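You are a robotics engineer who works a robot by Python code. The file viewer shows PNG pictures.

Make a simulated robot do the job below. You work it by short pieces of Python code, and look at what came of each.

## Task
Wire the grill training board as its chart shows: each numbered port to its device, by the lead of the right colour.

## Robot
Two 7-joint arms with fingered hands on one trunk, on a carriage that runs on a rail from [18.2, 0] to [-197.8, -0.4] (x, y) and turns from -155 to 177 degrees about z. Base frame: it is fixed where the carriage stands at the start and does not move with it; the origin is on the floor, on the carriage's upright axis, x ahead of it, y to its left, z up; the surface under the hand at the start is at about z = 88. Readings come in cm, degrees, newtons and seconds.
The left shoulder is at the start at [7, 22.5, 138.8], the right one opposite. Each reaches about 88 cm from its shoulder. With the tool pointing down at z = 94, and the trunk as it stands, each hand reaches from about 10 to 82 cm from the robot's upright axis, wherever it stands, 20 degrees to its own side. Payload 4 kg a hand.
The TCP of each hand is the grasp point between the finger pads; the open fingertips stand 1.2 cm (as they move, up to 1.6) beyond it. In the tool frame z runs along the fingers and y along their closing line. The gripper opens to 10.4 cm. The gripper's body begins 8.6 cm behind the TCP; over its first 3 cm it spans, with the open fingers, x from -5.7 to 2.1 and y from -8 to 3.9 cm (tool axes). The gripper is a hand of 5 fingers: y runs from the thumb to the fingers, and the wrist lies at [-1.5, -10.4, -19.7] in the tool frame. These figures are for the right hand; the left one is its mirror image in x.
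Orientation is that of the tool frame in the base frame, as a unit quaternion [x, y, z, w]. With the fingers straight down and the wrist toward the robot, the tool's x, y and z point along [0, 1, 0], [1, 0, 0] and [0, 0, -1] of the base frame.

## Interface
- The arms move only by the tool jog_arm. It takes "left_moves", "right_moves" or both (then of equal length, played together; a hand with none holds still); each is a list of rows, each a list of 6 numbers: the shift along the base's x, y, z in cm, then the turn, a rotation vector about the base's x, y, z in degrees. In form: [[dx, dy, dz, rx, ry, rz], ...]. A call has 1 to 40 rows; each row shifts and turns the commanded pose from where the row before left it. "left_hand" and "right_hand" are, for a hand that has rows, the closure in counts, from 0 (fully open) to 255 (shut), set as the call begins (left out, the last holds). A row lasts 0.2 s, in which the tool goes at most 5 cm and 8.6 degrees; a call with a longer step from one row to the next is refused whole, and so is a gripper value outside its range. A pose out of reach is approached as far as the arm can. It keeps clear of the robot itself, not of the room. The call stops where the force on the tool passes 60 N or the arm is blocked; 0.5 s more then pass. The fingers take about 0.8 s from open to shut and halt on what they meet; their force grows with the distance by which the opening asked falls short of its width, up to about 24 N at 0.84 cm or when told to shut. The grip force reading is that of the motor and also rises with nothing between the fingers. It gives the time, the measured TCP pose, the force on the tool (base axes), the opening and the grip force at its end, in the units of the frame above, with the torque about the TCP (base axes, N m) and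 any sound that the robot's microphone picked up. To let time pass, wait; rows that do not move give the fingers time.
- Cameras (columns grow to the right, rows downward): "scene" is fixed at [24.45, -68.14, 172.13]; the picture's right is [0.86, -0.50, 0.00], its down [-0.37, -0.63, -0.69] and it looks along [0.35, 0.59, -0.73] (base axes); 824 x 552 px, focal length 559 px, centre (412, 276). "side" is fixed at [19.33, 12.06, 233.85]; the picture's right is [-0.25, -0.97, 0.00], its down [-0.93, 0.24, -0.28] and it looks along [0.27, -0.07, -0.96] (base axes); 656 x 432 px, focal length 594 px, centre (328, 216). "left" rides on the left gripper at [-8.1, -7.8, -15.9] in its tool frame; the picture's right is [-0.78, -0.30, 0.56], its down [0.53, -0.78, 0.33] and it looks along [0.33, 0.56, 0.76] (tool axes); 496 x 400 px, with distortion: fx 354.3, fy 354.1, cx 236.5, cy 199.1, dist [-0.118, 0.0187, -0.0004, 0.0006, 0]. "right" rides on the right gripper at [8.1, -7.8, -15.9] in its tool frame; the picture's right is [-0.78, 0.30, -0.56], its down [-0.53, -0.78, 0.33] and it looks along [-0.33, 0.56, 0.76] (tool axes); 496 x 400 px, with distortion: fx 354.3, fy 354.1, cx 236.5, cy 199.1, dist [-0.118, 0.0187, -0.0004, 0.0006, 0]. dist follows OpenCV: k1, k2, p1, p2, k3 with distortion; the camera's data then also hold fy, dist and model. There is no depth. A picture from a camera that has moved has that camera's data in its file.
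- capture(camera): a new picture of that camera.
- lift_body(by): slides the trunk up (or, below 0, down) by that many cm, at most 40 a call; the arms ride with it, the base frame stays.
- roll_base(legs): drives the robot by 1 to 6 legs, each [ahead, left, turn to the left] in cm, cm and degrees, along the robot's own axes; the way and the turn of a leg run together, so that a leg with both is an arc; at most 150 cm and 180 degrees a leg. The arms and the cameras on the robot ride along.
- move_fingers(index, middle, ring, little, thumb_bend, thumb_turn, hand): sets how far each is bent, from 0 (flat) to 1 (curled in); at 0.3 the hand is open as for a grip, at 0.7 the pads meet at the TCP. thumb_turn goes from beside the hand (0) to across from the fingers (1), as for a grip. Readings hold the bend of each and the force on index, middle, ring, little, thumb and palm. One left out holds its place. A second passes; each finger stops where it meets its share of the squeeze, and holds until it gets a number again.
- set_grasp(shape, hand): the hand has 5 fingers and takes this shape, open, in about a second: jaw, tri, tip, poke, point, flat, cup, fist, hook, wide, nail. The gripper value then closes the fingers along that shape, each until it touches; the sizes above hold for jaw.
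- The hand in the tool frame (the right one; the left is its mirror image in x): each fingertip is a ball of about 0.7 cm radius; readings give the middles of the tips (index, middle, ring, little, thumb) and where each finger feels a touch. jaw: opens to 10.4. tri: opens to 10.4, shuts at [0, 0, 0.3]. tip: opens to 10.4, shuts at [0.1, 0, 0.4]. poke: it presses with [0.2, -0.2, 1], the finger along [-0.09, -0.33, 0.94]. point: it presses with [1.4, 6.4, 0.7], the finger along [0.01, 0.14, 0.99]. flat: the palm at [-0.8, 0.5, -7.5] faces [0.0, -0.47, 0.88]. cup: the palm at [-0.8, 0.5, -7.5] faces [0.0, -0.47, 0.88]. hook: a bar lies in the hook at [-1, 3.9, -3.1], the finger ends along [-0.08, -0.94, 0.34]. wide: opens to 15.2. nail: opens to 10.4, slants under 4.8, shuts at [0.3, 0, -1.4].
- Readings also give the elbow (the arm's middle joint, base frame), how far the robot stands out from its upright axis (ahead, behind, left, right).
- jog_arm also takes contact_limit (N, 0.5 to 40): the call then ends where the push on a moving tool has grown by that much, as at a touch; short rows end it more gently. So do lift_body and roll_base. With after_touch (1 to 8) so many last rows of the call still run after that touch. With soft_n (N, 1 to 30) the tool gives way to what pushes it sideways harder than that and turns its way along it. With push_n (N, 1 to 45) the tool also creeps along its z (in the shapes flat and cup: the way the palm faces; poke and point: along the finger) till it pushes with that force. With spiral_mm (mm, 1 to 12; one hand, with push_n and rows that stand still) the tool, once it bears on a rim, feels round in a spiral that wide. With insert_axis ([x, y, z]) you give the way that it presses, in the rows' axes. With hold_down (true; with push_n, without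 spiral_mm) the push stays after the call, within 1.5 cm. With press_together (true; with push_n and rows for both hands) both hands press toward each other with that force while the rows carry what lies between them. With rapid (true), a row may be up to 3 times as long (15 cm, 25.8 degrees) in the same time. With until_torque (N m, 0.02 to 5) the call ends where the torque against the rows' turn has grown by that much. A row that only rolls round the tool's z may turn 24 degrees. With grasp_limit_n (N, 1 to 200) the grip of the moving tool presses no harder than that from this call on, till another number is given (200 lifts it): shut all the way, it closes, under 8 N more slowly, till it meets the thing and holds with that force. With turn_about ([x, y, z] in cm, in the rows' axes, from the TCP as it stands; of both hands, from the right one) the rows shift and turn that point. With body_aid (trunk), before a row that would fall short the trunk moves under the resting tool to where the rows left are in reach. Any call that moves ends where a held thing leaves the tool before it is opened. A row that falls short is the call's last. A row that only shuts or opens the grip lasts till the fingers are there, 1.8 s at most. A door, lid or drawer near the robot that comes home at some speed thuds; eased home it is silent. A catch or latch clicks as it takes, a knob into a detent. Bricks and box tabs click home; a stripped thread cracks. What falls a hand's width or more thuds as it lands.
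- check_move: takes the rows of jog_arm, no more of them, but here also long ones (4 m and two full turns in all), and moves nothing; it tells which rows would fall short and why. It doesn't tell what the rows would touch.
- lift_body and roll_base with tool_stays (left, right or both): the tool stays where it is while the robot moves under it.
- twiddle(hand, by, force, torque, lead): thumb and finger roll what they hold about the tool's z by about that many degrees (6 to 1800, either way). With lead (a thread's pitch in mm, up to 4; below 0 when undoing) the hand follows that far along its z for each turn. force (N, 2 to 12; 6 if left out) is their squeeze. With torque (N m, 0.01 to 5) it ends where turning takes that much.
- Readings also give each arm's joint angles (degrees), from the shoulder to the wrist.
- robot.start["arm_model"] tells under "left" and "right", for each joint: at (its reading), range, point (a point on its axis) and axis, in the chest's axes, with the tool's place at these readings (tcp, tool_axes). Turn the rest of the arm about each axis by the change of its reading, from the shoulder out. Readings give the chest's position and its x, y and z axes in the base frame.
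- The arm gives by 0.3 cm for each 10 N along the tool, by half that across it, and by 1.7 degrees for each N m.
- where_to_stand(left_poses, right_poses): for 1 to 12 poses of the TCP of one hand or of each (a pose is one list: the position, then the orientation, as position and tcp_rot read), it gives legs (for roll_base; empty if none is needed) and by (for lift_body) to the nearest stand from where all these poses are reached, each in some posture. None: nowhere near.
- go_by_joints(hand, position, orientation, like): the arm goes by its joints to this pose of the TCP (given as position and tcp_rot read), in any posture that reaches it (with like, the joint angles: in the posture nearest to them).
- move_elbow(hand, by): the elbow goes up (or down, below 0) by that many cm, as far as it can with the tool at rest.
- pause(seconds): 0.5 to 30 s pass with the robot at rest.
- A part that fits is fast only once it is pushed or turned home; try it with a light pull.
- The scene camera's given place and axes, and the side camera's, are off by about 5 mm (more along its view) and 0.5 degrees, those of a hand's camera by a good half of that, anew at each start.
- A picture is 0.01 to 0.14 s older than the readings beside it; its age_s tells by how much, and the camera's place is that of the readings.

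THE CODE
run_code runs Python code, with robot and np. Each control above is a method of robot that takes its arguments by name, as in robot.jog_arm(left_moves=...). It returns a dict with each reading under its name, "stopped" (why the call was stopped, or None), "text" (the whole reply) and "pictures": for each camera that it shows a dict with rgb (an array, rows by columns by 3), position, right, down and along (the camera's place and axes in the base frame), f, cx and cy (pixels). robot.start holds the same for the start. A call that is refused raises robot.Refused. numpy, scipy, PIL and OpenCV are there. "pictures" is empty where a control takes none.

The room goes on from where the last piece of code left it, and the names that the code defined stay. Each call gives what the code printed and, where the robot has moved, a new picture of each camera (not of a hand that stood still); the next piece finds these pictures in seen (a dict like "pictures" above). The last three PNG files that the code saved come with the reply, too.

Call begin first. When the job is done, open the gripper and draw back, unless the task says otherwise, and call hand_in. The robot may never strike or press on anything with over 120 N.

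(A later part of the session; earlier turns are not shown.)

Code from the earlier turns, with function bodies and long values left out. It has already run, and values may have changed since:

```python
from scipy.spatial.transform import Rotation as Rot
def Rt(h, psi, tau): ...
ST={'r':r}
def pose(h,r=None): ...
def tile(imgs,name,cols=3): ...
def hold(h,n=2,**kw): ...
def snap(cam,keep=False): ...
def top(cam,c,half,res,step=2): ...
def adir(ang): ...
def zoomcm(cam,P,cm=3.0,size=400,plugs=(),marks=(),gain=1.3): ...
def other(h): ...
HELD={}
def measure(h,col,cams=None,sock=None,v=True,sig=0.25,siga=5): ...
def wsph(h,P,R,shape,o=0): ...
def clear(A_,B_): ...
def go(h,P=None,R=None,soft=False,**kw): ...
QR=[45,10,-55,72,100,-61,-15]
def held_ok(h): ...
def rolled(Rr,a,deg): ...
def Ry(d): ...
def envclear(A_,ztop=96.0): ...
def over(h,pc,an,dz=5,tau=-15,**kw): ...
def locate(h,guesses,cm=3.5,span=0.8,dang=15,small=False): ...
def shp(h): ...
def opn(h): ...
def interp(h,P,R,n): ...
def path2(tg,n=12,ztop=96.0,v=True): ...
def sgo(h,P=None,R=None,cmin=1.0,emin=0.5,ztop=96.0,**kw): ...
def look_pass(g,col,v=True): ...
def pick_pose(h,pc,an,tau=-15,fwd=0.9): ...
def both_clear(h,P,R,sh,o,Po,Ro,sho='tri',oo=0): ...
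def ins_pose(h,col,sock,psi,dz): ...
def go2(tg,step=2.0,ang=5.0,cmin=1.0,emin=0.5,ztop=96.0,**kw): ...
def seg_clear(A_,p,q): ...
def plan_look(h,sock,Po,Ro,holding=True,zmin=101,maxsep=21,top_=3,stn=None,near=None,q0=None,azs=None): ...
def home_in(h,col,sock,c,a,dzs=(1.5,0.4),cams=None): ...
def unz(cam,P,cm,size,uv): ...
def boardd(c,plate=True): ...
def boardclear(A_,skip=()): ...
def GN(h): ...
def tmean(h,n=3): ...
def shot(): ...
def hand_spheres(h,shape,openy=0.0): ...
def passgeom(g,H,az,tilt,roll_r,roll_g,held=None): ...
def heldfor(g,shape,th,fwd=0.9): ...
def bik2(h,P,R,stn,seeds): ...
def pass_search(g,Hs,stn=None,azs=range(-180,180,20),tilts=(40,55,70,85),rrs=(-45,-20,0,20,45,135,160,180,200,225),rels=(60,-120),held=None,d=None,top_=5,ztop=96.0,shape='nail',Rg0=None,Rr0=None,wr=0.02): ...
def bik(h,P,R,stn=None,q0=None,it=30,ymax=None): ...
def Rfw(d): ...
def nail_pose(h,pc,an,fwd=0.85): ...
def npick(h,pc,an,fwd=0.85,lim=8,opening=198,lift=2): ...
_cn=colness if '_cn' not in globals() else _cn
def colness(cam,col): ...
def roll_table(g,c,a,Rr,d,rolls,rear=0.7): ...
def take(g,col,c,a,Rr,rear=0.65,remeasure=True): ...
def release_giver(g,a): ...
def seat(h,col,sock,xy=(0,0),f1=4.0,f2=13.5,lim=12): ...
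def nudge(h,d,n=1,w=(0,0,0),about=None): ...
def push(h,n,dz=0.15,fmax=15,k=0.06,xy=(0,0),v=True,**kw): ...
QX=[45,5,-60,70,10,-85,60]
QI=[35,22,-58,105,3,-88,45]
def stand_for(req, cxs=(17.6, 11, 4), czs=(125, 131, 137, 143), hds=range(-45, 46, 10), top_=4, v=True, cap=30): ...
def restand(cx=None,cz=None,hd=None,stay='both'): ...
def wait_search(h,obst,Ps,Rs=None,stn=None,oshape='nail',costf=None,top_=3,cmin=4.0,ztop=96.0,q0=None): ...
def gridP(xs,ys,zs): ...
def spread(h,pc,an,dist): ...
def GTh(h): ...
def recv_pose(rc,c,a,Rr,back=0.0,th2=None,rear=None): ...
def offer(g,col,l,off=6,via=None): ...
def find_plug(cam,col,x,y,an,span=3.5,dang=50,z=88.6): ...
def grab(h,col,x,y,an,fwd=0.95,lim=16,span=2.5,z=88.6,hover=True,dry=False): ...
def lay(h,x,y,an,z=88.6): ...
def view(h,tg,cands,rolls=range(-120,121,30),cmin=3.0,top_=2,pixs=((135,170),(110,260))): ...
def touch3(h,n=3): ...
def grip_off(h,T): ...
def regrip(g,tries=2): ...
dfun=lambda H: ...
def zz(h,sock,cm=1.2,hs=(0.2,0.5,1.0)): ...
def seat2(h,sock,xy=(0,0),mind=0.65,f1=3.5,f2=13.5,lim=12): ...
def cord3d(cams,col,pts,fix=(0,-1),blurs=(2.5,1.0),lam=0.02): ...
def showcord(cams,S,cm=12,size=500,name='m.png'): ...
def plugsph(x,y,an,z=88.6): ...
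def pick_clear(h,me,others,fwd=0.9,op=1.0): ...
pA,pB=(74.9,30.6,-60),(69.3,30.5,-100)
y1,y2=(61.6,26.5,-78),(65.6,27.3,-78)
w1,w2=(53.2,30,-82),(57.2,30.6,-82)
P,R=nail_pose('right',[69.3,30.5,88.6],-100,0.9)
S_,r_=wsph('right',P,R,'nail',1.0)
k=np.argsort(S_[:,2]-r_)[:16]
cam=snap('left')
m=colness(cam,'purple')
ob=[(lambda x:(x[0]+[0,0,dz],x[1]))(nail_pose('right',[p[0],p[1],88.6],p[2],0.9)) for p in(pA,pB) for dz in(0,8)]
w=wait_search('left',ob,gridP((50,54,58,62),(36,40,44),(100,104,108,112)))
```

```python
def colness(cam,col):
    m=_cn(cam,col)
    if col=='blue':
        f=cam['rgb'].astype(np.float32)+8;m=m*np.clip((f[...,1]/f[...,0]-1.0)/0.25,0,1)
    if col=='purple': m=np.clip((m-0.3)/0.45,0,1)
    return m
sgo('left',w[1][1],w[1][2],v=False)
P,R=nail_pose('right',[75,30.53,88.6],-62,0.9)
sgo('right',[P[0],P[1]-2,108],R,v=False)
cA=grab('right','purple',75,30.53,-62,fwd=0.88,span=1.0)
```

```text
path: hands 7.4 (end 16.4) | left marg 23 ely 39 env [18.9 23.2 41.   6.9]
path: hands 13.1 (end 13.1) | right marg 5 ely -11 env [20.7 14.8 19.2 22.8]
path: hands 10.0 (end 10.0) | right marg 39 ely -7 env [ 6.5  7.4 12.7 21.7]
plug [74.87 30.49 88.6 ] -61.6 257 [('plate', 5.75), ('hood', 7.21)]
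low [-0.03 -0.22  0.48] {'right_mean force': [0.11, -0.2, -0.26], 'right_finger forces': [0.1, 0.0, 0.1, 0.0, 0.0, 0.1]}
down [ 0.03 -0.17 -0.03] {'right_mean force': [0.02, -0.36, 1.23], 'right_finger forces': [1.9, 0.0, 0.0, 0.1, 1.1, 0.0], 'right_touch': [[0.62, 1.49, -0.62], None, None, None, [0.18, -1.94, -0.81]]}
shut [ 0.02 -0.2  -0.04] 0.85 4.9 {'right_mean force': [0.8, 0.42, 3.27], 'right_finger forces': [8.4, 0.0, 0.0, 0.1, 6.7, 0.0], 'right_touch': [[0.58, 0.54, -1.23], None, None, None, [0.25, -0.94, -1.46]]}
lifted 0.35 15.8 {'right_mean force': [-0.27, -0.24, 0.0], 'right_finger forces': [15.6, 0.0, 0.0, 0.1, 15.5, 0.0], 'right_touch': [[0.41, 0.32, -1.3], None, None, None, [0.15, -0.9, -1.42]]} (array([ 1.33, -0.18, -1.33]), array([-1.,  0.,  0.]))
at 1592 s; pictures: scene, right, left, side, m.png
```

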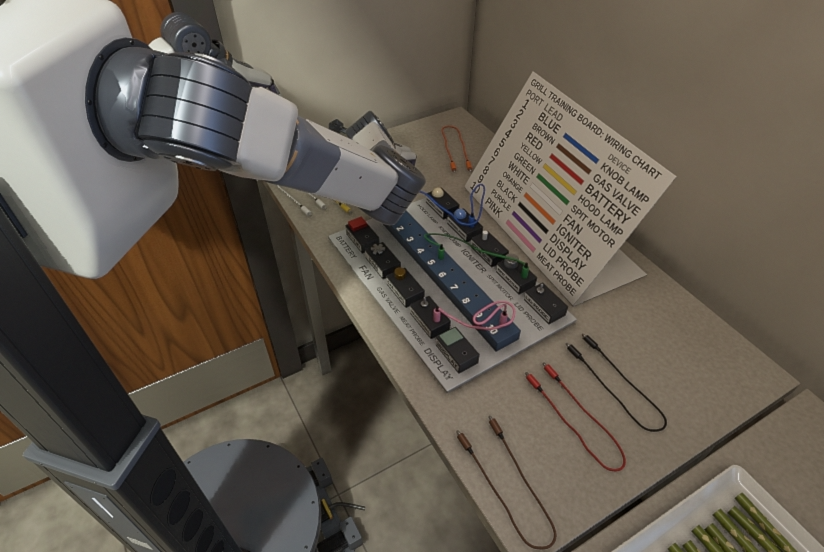

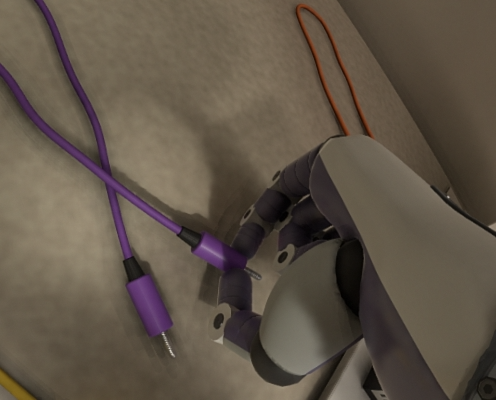

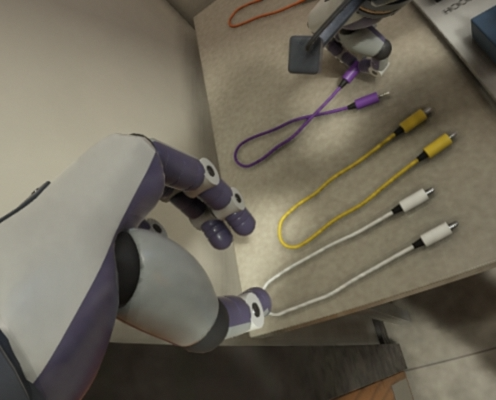

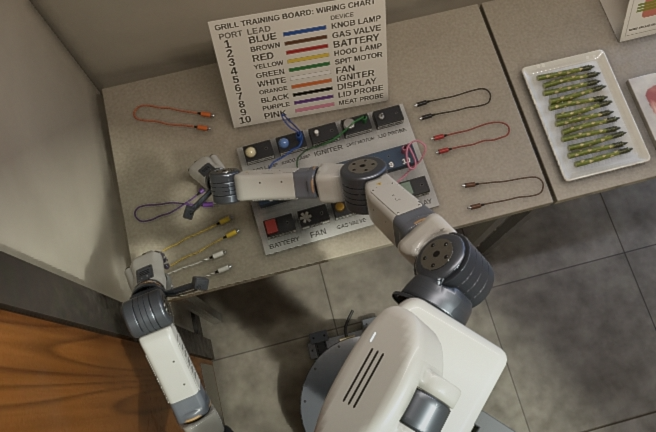

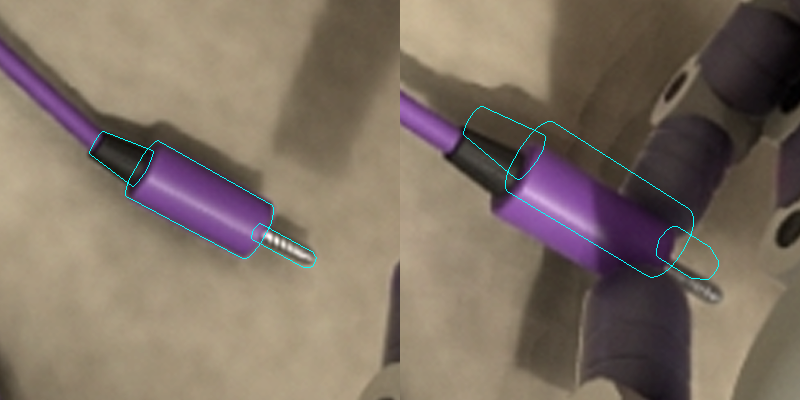

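```python
HELD['right']=(np.array([1.3,-0.6,-1.25]),np.array([-1.,0,0]))
dfun=lambda H: np.array([72,42,89.])-H
out=pass_search('right',[(x,y,z) for x in(72,76) for y in(28,32) for z in(95.5,97.5)],azs=range(-140,-39,20),tilts=(50,65),rrs=(-20,0,20,35),rels=(-127,),d=dfun,Rg0=pose('right')[1],Rr0=pose('left')[1],top_=8,ztop=95)
```

```text
7.3 (array([72. , 32. , 97.5]), -40, 65, 35, 162) marg 20 env 7.8 ley 34 cord 1 far 2.6 rot 40 49 [ 47.  13. -19.  41.  50. -69.  -8.] [ 41.  -3. -64.  44.  77.   7.  -6.]
8.6 (array([72. , 32. , 95.5]), -40, 65, 35, 162) marg 18 env 5.8 ley 34 cord 6 far 2.6 rot 40 49 [ 48.  12. -19.  35.  51. -66. -11.] [ 45.  -5. -74.  37.  70.  13.  11.]
10.0 (array([72. , 32. , 97.5]), -60, 50, 20, 147) marg 17 env 6.2 ley 35 cord 3 far 2.6 rot 52 30 [ 54.  11.  -9.  19.  57. -70.  -8.] [ 51.  -6. -62.  38.  66. -21.   2.]
10.6 (array([72. , 28. , 97.5]), -60, 50, 20, 147) marg 16 env 4.4 ley 34 cord 6 far 2.6 rot 52 30 [ 44.  16.  -9.  37.  59. -75.  -2.] [ 49.  -7. -65.  44.  52. -21.  18.]
11.2 (array([72. , 28. , 97.5]), -60, 50, 35, 162) marg 15 env 3.8 ley 33 cord -9 far 2.6 rot 44 35 [ 30.  18.  -7.  60.  56. -64.   7.] [ 45.  -8. -56.  41.  86. -18. -36.]
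12.2 (array([72. , 32. , 97.5]), -60, 50, 35, 162) marg 14 env 6.8 ley 34 cord -13 far 2.6 rot 44 35 [ 35.  14.  -8.  52.  54. -62.   7.] [ 47.  -9. -48.  34.  94. -24. -50.]
12.7 (array([72. , 32. , 97.5]), -40, 50, 35, 162) marg 14 env 7.0 ley 31 cord 1 far 2.6 rot 52 35 [ 54.  12. -13.  18.  65. -68. -25.] [ 36.  -9. -45.  50.   9. -17.  33.]
12.9 (array([72. , 28. , 95.5]), -60, 50, 20, 147) marg 14 env 3.2 ley 33 cord 8 far 2.6 rot 52 30 [ 46.  15.  -9.  29.  59. -73.  -7.] [ 48.  -9. -65.  38.  59. -18.  10.]
at 1592 s; pictures: none, as the robot has not moved
```

```python
res={}
for stn in [(17.6,137,30),(17.6,131,30),(17.6,137,20),(11,133,30),(17.6,131,43)]:
    print(stn)
    res[stn]=pass_search('right',[(x,y,z) for x in(72,) for y in(28,31) for z in(96,98)],stn=stn,azs=range(-120,-39,20),tilts=(50,65),rrs=(0,20,35),rels=(-127,),d=dfun,Rg0=pose('right')[1],Rr0=pose('left')[1],top_=2,ztop=95)
    o=bik2('right',*nail_pose('right',[69.4,30.5,88.6],-100,0.9),stn,[QX,QI,QR]);print('pick B',o['marg'],o['err'].round(2),o['el'].round())
```

```text
(17.6, 137, 30)
1.6 (array([72., 28., 96.]), -60, 50, 35, 162) marg 35 env 3.0 ley 35 cord -7 far 2.6 rot 44 35 [ 46.  24. -59.  67.  77. -45.  28.] [ 22.  12. -33.  83.  45. -32.  -3.]
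1.6 (array([72., 28., 98.]), -60, 50, 35, 162) marg 35 env 4.1 ley 35 cord -9 far 2.6 rot 44 35 [ 47.  25. -59.  70.  76. -47.  31.] [ 22.  12. -32.  86.  43. -35.  -1.]
pick B [20.38] [0.] [[ 53.  -1. 112.]]
(17.6, 131, 30)
1.6 (array([72., 31., 96.]), -60, 50, 35, 162) marg 36 env 5.1 ley 36 cord -9 far 2.6 rot 44 35 [ 52.  23. -60.  70.  75. -50.  37.] [ 24.  13. -27.  89.  45. -42.  -2.]
1.6 (array([72., 31., 98.]), -60, 50, 35, 162) marg 35 env 6.4 ley 36 cord -12 far 2.6 rot 44 35 [ 53.  24. -60.  72.  74. -51.  39.] [ 25.  12. -26.  92.  44. -45.  -1.]
pick B [19.81] [0.] [[ 56.  -2. 108.]]
(17.6, 137, 20)
1.6 (array([72., 28., 96.]), -60, 50, 35, 162) marg 32 env 3.0 ley 37 cord -7 far 2.6 rot 44 35 [ 51.   9. -62.  52.  80. -47.  19.] [ 14.  20. -25.  92.  41. -31.   4.]
1.6 (array([72., 28., 98.]), -60, 50, 35, 162) marg 33 env 4.1 ley 37 cord -9 far 2.6 rot 44 35 [ 52.  10. -63.  56.  79. -49.  23.] [ 14.  20. -23.  95.  40. -35.   5.]
pick B [7.02] [0.] [[ 50.  -0. 115.]]
(11, 133, 30)
1.6 (array([72., 28., 96.]), -60, 50, 35, 162) marg 34 env 3.0 ley 38 cord -7 far 2.6 rot 44 35 [ 53.  21. -55.  54.  84. -52.  18.] [ 37.  11. -44.  73.  46. -29.   7.]
1.6 (array([72., 28., 98.]), -60, 50, 35, 162) marg 34 env 4.1 ley 38 cord -9 far 2.6 rot 44 35 [ 54.  22. -56.  57.  84. -53.  21.] [ 37.  11. -42.  76.  44. -32.   8.]
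pick B [22.87] [0.] [[ 51.  -1. 112.]]
(17.6, 131, 43)
1.6 (array([72., 28., 98.]), -60, 65, 35, 162) marg 31 env 5.2 ley 38 cord -7 far 2.6 rot 31 48 [ 49.  45. -58.  93.  62. -61.  56.] [ 36.   8. -51.  76.  72. -23.  -8.]
1.6 (array([72., 31., 98.]), -60, 65, 35, 162) marg 31 env 6.6 ley 38 cord -10 far 2.6 rot 31 48 [ 52.  41. -59.  88.  61. -61.  56.] [ 36.   8. -46.  73.  79. -27. -17.]
pick B [14.76] [0.] [[ 53.  -1. 102.]]
at 1592 s; pictures: none, as the robot has not moved
```

```python
go('right',pose('right')[0]+[0,0,3],None,step=1,v=False)
restand(cx=17,cz=135,hd=33)
l=(np.array([72.5,30,96.]),-60,50,30,157)
c,a,Rr=offer('right','purple',l,via=np.array([0,0,0.]))
```

```text
stand [ 17.3 135.1  33.1] elbows [18.82, 33.63, 104.12] [60.68, -8.27, 113.04]
path: hands 9.0 (end 9.0) | right marg 39 ely -8 env [ 4.4  7.6 12.5 20.9]
path: hands 9.1 (end 22.1) | right marg 40 ely -8 env [ 5.2  5.2 10.6 21. ]
right p [72.59 30.21 93.98] z [-0.63  0.32 -0.71] y [ 0.67  0.68 -0.3 ] F [-0.3, 0.5, 0.0] w 0.36 gf 16.0 q [43.2, 19.2, -42.8, 62.5, 70.6, -58.9, 23.6] elb [60.32, -10.54, 112.16] stop: None
right gf 16.0 touch [[0.23, 0.24, -1.23], None, None, None, [0.19, -0.83, -1.34]]
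path: hands 8.4 (end 8.4) | left marg 11 ely 36 env [16.7 17.1 28.5  6.2]
path: hands 4.2 (end 4.2) | left marg 34 ely 37 env [11.7 13.1 23.5  6.3]
left p [ 69.47  32.37 101.51] z [ 0.42 -0.34 -0.84] y [0.91 0.15 0.39] F [-0.4, -0.5, -0.2] w 3.01 gf 0.1 q [24.9, 11.6, -28.0, 91.3, 41.8, -46.4, 3.8] elb [20.85, 36.1, 105.35] stop: None
meas tip [73.58 28.48 93.98] axis [ 0.41 -0.63 -0.66]  [[14.2, 6.3, 3.5], [13.3, 2.6, 0.9]] nref [0, 1] tool [ 1.19 -0.62 -1.19] [-1.    0.05  0.01] gf 16.0
c [72.48 30.17 95.77] cord [-0.52  0.72  0.46] 1.15 angle to rear 14
-20 clr 0.20 cord -9 144 marg 26 | -10 clr 0.11 cord -13 145 marg 28 | 0 clr 0.02 cord -17 146 marg 31 | 10 clr -0.07 cord -21 147 marg 34 | 20 clr -0.16 cord -25 148 marg 37 |
at 1615 s; pictures: scene, right, left, side, m.png
```

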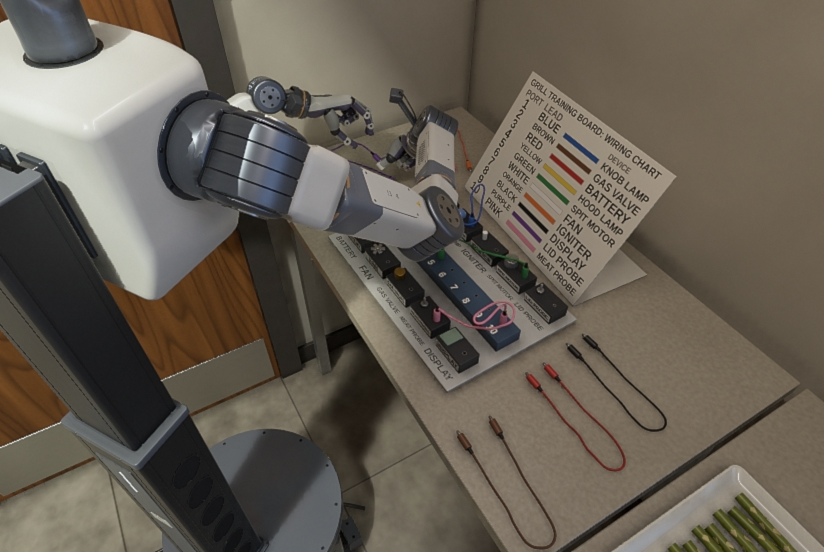

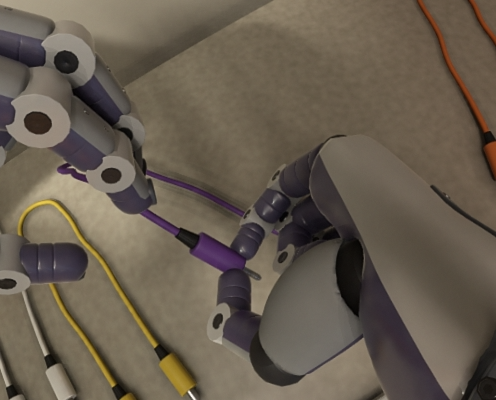

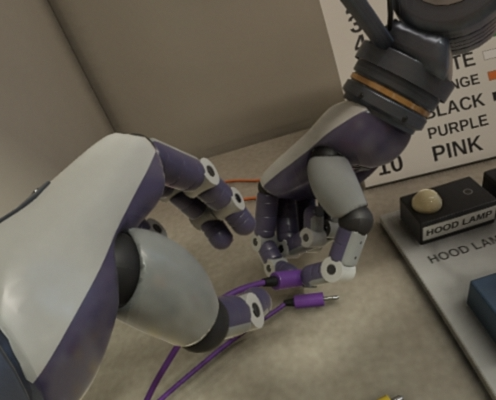

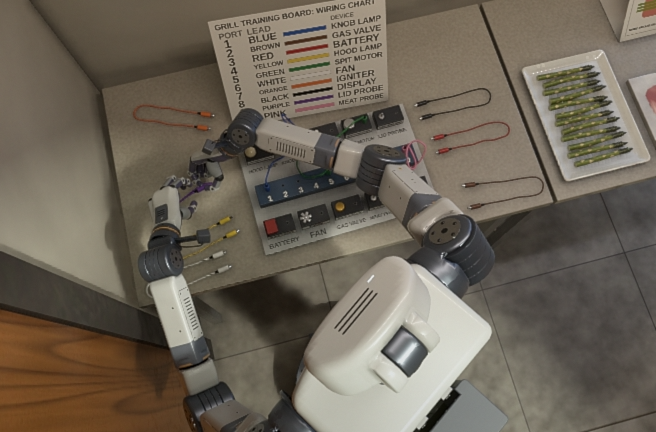

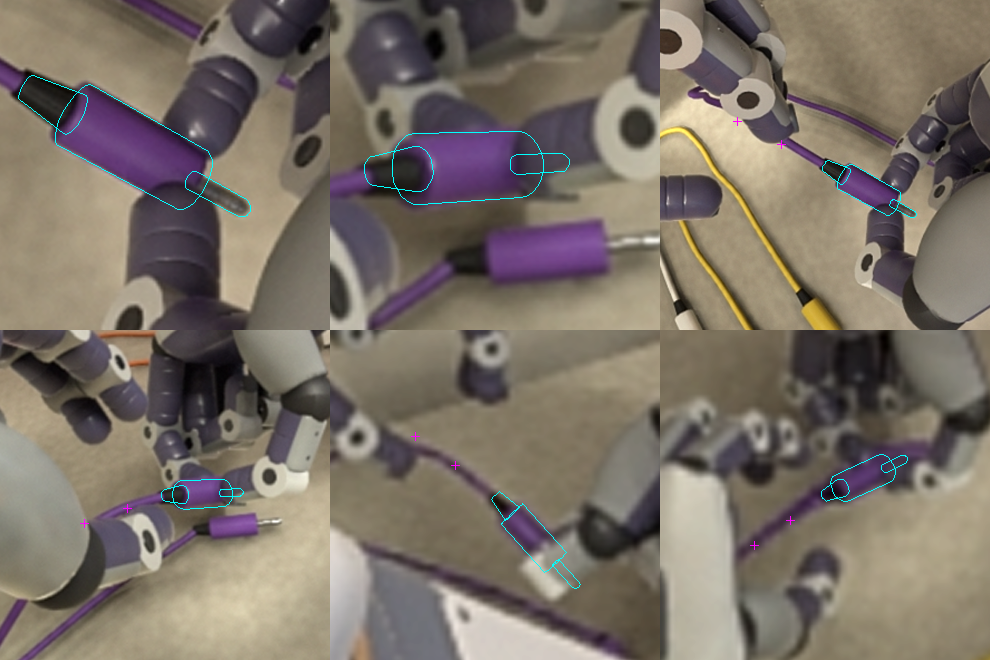

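```python
ok,c,a,ims=take('right','purple',c,a,rolled(Rr,a,-10),rear=0.55);print(ok);tile(ims,'m.png')
print(regrip('right') if ok else None)
```

```text
meas tip [73.68 28.29 94.28] axis [ 0.42 -0.66 -0.62]  [[13.0, 3.6, 3.2], [13.3, 2.4, 2.4]] nref [0, 0] tool [ 1.21 -0.7  -1.41] [-1.    0.02 -0.04] gf 16.1
moved [ 0.07 -0.09  0.19]
clr 0.17
closed [2.8, 3.7, 0.0, 0.0, 4.7, 0.1] [[-0.45, 0.29, 0.61], [0.57, 0.48, 0.45], None, None, [0.21, -0.6, 0.3]] giver [16.9, 0.0, 0.0, 0.1, 15.6, 0.0] [[0.27, 0.28, -1.04], None, None, None, [0.35, -0.87, -1.31]]
True
touch [[-0.39, 0.3, 0.58], [0.62, 0.51, 0.4], [0.12, -0.6, 0.4]] centre [0.37 0.  ] mid-index 0.21
touch [[-0.5, 0.42, 0.6], [0.5, 0.48, 0.44], [-0.01, -0.57, 0.3]] centre [0.21 0.03] mid-index 0.06
True
at 1633 s; pictures: scene, left, side, m.png
```

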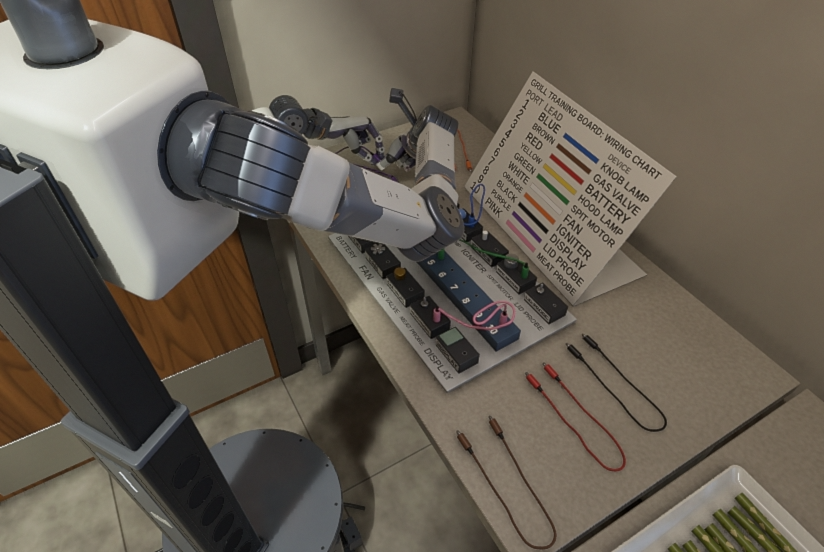

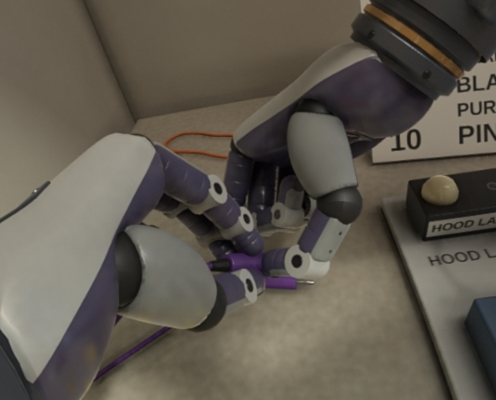

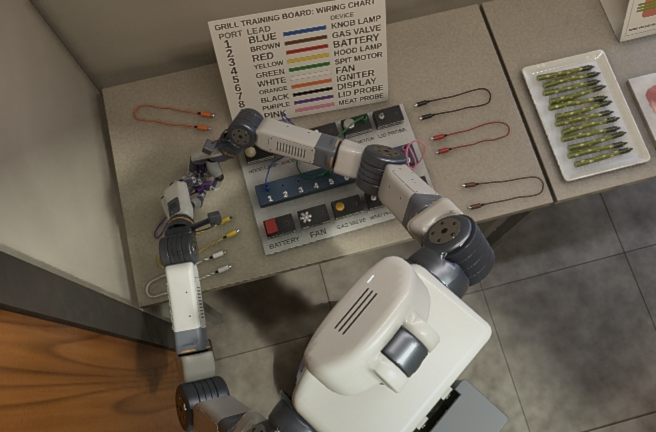

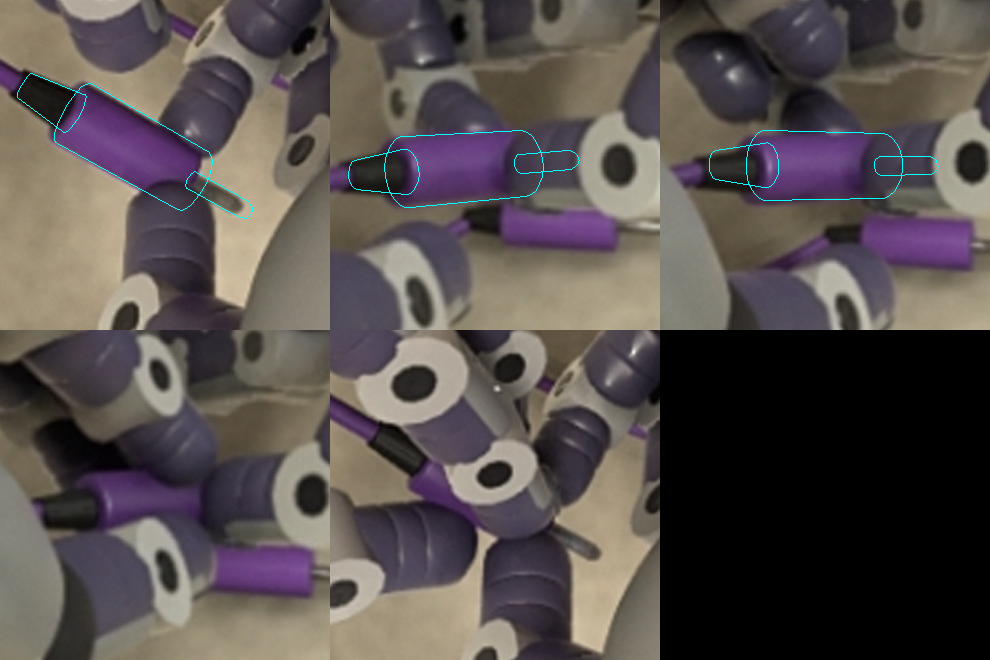

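```python
def release_giver(g,a,k=1.0):
    rc=other(g);p,Rn=pose(g);W=[p+1.5*a,p+3*a-2.5*Rn[:,2],p+4*k*a-6*Rn[:,2]]
    cl=[boardclear(wsph(g,P,Rn,'nail',1.0))[0] for P in W];ch=[round(min(envclear(wsph(g,P,Rn,'nail',1.0),88)),1) for P in W];print(cl,ch)
    if min(x[1] for x in cl)<0.3 or min(ch)<0.3: raise RuntimeError('retreat not clear')
    r=hold(g,4,**{g+'_hand':200});print('released',r[rc+'_grip_force'],r[rc+'_finger forces'],r.get(rc+'_touch'))
    for P,s in zip(W,(0.75,1.5,2)): go(g,P,None,step=s,v=False)
    r=ST['r'];print('held',r[rc+'_grip_force'],r[rc+'_finger forces'],r.get(rc+'_touch'))
release_giver('right',a)
c,a,tip,ims=measure('left','purple',['left','right'])
cam=snap('left');cB,anB,sc=find_plug(cam,'purple',78.5,30,-80,4);print(cB,anB,sc)
tile(ims+[zoomcm(cam,cB,6,330,[(cB,adir(anB),True)])],'m.png')
```

```text
[('table', 4.17), ('hood_f', 4.14), ('hood_f', 3.96)] [4.2, 5.0, 5.4]
released 4.0 [2.2, 4.6, 0.0, 0.1, 5.5, 0.0] [[-0.48, 0.37, 0.6], [0.47, 0.51, 0.37], None, None, [-0.06, -0.58, 0.24]]
held 4.6 [2.1, 4.7, 0.1, 0.0, 5.5, 0.1] [[-0.49, 0.42, 0.63], [0.49, 0.55, 0.41], None, None, [0.04, -0.57, 0.26]]
meas tip [73.69 28.39 94.3 ] axis [ 0.47 -0.67 -0.57]  [[6.2, 2.6, 2.1], [13.5, 7.2, 2.5]] nref [0, 0] tool [-0.3   0.21  0.73] [-0.41  0.05  0.91] gf 3.9
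[76.38 29.32 88.6 ] -96.1927536657218 204.9032745361328
at 1638 s; pictures: scene, right, side, m.png
```

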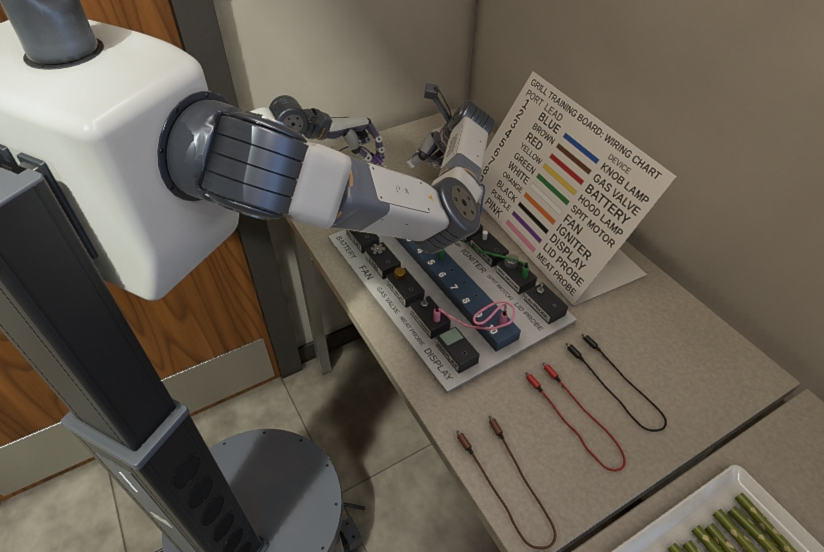

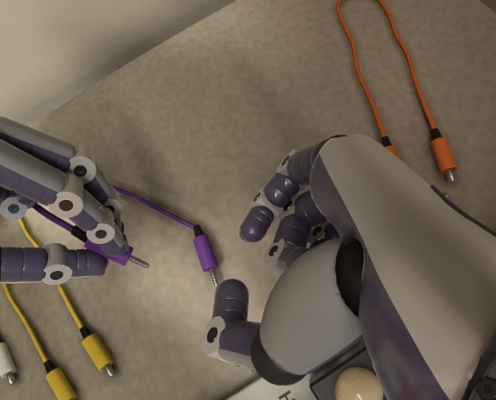

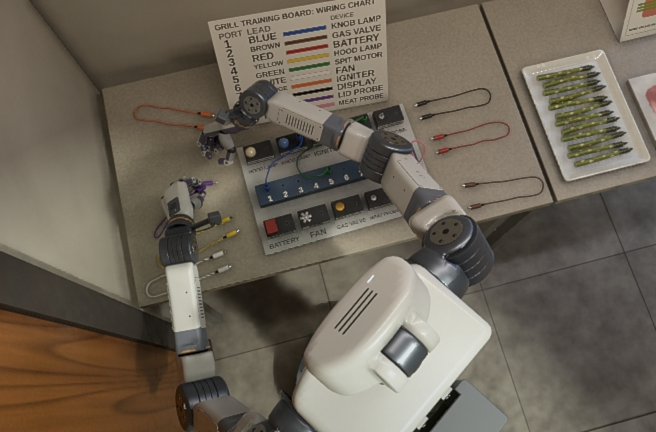

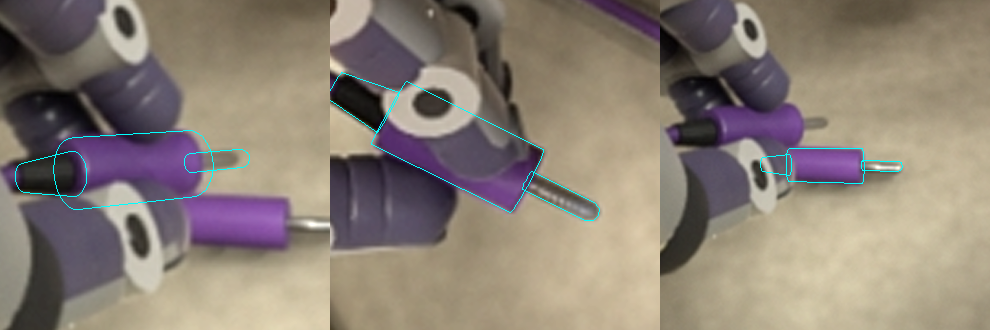

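```python
Pn,Rn_=nail_pose('right',cB,anB,0.88)
print(bik2('right',Pn,Rn_,None,[QX,QI,QR]))
ob=[(Pn+[0,0,dz],Rn_) for dz in(0,7)]
p0=pose('left')[0]
w=wait_search('left',ob,gridP((58,61,64,67),(28,31,34,37,40),(95,97,99,102)),cmin=2.5,ztop=94,top_=5)
```

```text
{'q': array([[ 47.04,   6.3 , -63.28,  58.69,   6.52, -80.69,  89.87]]), 'err': array([0.]), 'marg': array([29.3]), 'el': array([[ 57.88,  -2.77, 112.54]]), 'wr': array([[ 65.75,  27.8 , 107.02]]), 'sh': array([[ 35.45, -15.04, 135.05]])}
1.1 [61. 34. 97.] z [ 0.39 -0.36 -0.85] marg 41 env 7.5 clr 3.6 [ 14.  23. -29. 103.  36. -44.  21.] [ 12.  38. 105.]
1.1 [61. 34. 95.] z [ 0.39 -0.36 -0.85] marg 44 env 5.5 clr 4.5 [ 13.  23. -31. 100.  37. -40.  20.] [ 12.  38. 105.]
1.2 [61. 34. 99.] z [ 0.39 -0.36 -0.85] marg 39 env 7.5 clr 2.7 [ 14.  22. -28. 105.  36. -47.  22.] [ 12.  38. 105.]
1.3 [61. 37. 97.] z [ 0.39 -0.36 -0.85] marg 44 env 5.1 clr 3.4 [ 14.  22. -25. 100.  42. -45.  13.] [ 12.  38. 105.]
1.3 [61. 37. 95.] z [ 0.39 -0.36 -0.85] marg 46 env 5.1 clr 4.4 [ 14.  23. -26.  97.  43. -41.  12.] [ 12.  38. 105.]
at 1638 s; pictures: none, as the robot has not moved
```

```python
sgo('left',[61.5,34,98.5],None,step=1.5,ztop=94,v=False);held_ok('left')
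cam=snap('right');cB,anB,sc=find_plug(cam,'purple',cB[0],cB[1],anB,4);print(cB,anB,sc)
tile([zoomcm(cam,cB,8,400,[(cB,adir(anB),True)])],'m.png')
```

```text
path: hands 6.2 (end 16.1) | left marg 35 ely 38 env [ 6.9 10.5 19.   7.2]
left gf 4.0 touch [[-0.45, 0.36, 0.56], [0.56, 0.58, 0.37], None, None, [0.01, -0.55, 0.28]]
[79.98 27.68 88.6 ] -84.25331524032126 105.97959899902344
at 1646 s; pictures: scene, left, side, m.png
```

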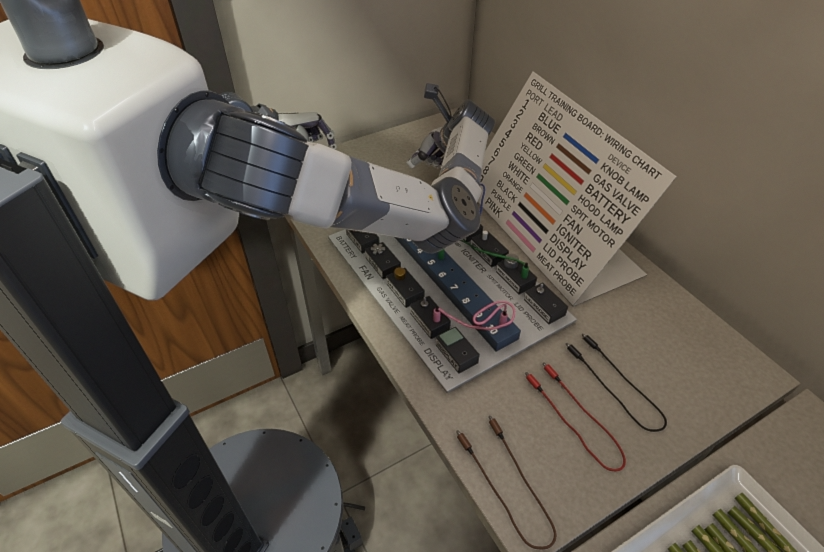

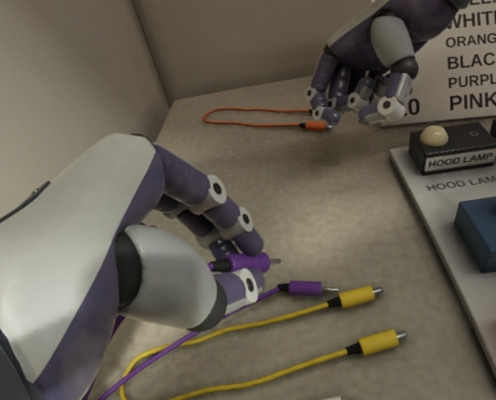

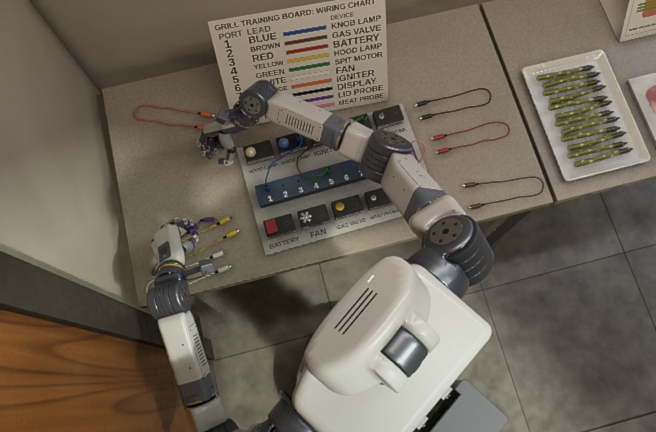

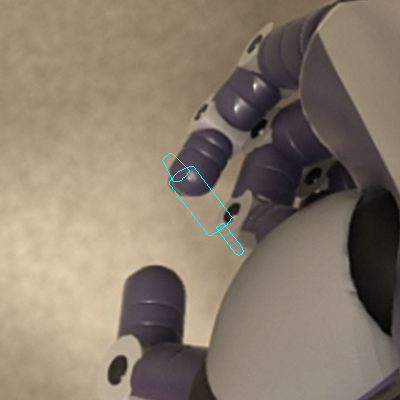

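```python
cam=snap('left');cB,anB,sc=find_plug(cam,'purple',67,30,-90,3);print(cB,anB,sc)
for bx in (73,77):
    Pn,Rn_=nail_pose('right',[bx,29.5,88.6],-92,0.88)
    ob=[(Pn+[0,0,dz],Rn_) for dz in(0,4)]
    R0=pose('left')[1];Rs=[R0]+[Rot.from_euler('z',k,degrees=True).as_matrix()@Rot.from_euler('x',t,degrees=True).as_matrix()@R0 for k in(-30,0,30) for t in(-40,-20,0) if k or t]
    w=wait_search('left',ob,gridP(bx+np.array([-12,-9,-6,-3]),(36,39,42,45),(93,96,99,102,105)),Rs=Rs,cmin=2.5,ztop=92,top_=6,costf=lambda P,R:0.5*abs(P[0]-(bx-5))+0.1*abs(P[1]-34)+0.05*abs(P[2]-97))
```

```text
[66.27 30.89 88.6 ] -97.66750479830728 231.5574951171875
2.3 [67. 39. 93.] z [ 0.39 -0.36 -0.85] marg 40 env 3.1 clr 1.9 [ 23.  17. -28.  81.  48. -38.   4.] [ 18.  38. 105.]
2.4 [67. 42. 96.] z [ 0.65 -0.35 -0.67] marg 29 env 6.0 clr 2.7 [ 13.   6. -14.  89.  19. -37.  42.] [ 17.  30. 102.]
2.5 [67. 39. 96.] z [ 0.75 -0.51 -0.42] marg 29 env 5.4 clr 2.7 [ 10.   6. -13.  86.  40. -28.  39.] [ 16.  30. 102.]
2.6 [67. 36. 93.] z [ 0.75 -0.51 -0.42] marg 27 env 2.4 clr 3.5 [  8.   4. -16.  84.  40. -23.  38.] [ 15.  28. 102.]
2.6 [67. 42. 93.] z [ 0.65 -0.35 -0.67] marg 28 env 3.7 clr 4.3 [ 13.   5. -14.  84.  21. -32.  39.] [ 17.  30. 102.]
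2.6 [67. 39. 93.] z [ 0.65 -0.35 -0.67] marg 26 env 3.7 clr 2.6 [ 10.   3. -15.  87.  15. -33.  43.] [ 17.  28. 102.]
1.6 [71. 36. 93.] z [ 0.39 -0.63 -0.67] marg 35 env 3.0 clr 2.4 [ 30.  12. -30.  66.  72. -37.  -2.] [ 23.  38. 107.]
2.0 [74. 42. 93.] z [ 0.39 -0.36 -0.85] marg 33 env 2.5 clr 3.4 [ 35.  10. -28.  59.  57. -35.  -9.] [ 26.  38. 109.]
2.3 [71. 39. 93.] z [ 0.39 -0.36 -0.85] marg 36 env 3.5 clr 1.9 [ 29.  13. -31.  72.  49. -36.   2.] [ 22.  38. 107.]
2.7 [74. 36. 93.] z [ 0.39 -0.82 -0.42] marg 28 env 2.4 clr 3.3 [ 37.   5. -22.  41.  94. -45. -18.] [ 28.  36. 109.]
2.7 [74. 42. 96.] z [ 0.39 -0.36 -0.85] marg 33 env 2.6 clr 2.1 [ 35.  10. -25.  65.  52. -40.  -4.] [ 26.  38. 109.]
2.7 [71. 42. 96.] z [ 0.65 -0.35 -0.67] marg 27 env 6.4 clr 2.7 [ 19.   4. -16.  81.  17. -35.  44.] [ 21.  31. 104.]
at 1647 s; pictures: none, as the robot has not moved
```

```python
Rw=w[0][2]
sgo('right',[78,22,102],None,v=False,ztop=94)
sgo('left',[71,34,96],None,step=1.5,ztop=92,v=False)
sgo('left',[71,36.5,93.6],Rw,step=1.0,ztop=92);held_ok('left')
tile([top(snap('side'),(72,35,88.5),(14,16),0.06,4),top(snap('right'),(72,35,88.5),(14,16),0.06,4)],'b.png',2)
```

```text
path: hands 16.1 (end 18.6) | right marg 46 ely -12 env [ 6.9  2.9  5.4 27.5]
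path: hands 12.3 (end 12.3) | left marg 34 ely 37 env [ 6.6 14.2 21.4  8. ]
path: hands 12.2 (end 15.8) | left marg 35 ely 38 env [ 4.2 14.1 21.3  2.5]
left p [70.85 36.63 93.48] z [ 0.4  -0.62 -0.68] y [0.9  0.39 0.18] F [0.1, 0.1, -0.3] w 0.2 gf 4.5 q [29.8, 13.4, -30.8, 66.6, 72.2, -36.1, -1.4] elb [22.26, 38.49, 107.01] stop: None
left gf 4.8 touch [[-0.5, 0.44, 0.58], [0.48, 0.51, 0.36], None, None, [0.01, -0.63, 0.31]]
at 1654 s; pictures: scene, right, left, side, b.png
```

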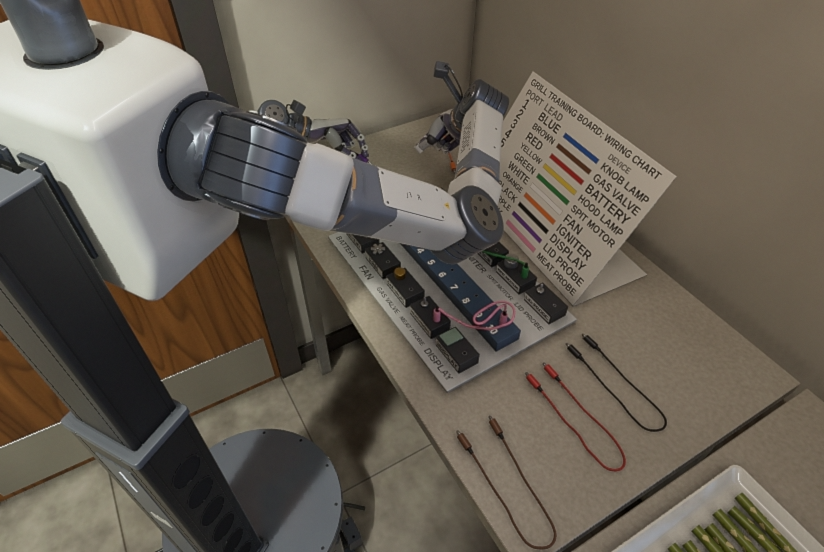

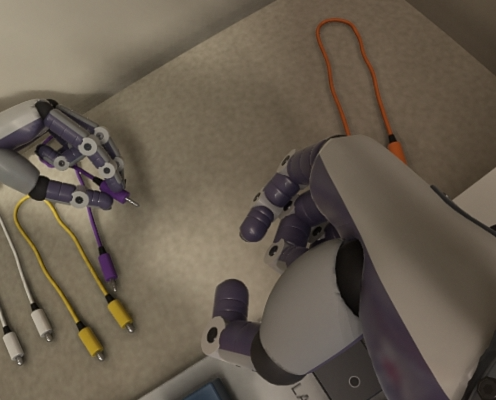

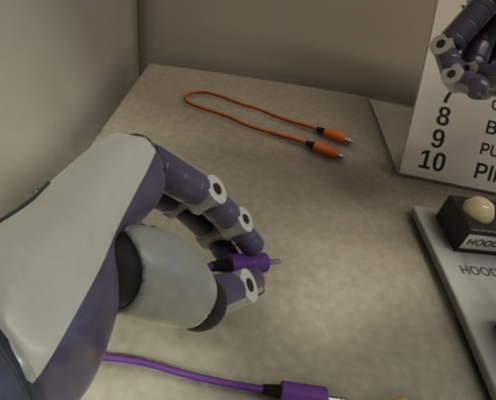

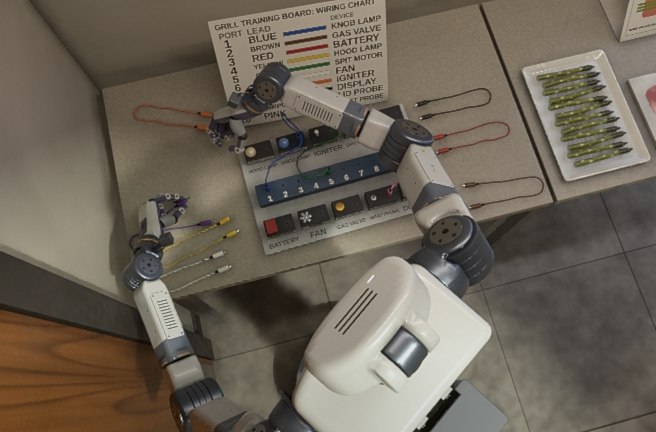

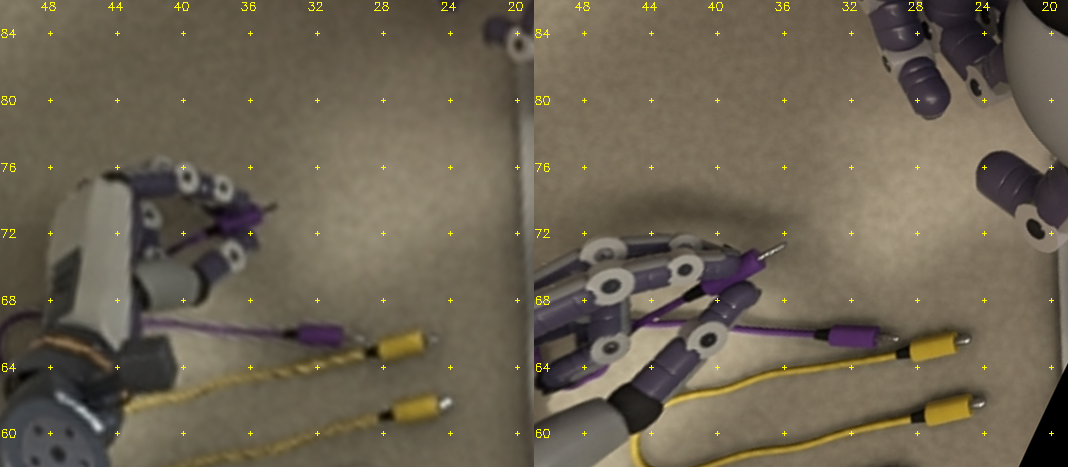

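```python
Rpass=rolled(Rr,a,-10)
sgo('right',[74,12,108],Rt('right',10,0),v=False,ztop=97)
ims=[]
for P in ([73,31,97],[79,30,97]):
    sgo('left',P,Rpass,step=1.2,ztop=92,v=False);held_ok('left')
    ims.append(top(snap('side'),(72,35,88.5),(14,16),0.06,4))
tile(ims,'b.png',2)
```

```text
path: hands 16.1 (end 21.0) | right marg 16 ely -17 env [13.   4.1  8.3 31.2]
path: hands 10.7 (end 10.7) | left marg 33 ely 38 env [ 4.1 11.6 18.6  2.5]
left gf 4.2 touch [[-0.43, 0.33, 0.55], [0.5, 0.51, 0.46], None, None, [0.01, -0.58, 0.32]]
path: hands 9.8 (end 9.9) | left marg 27 ely 37 env [ 7.7 10.7 13.8  8.6]
left gf 3.8 touch [[-0.44, 0.4, 0.48], [0.46, 0.55, 0.38], None, None, [-0.04, -0.61, 0.31]]
at 1663 s; pictures: scene, right, left, side, b.png
```

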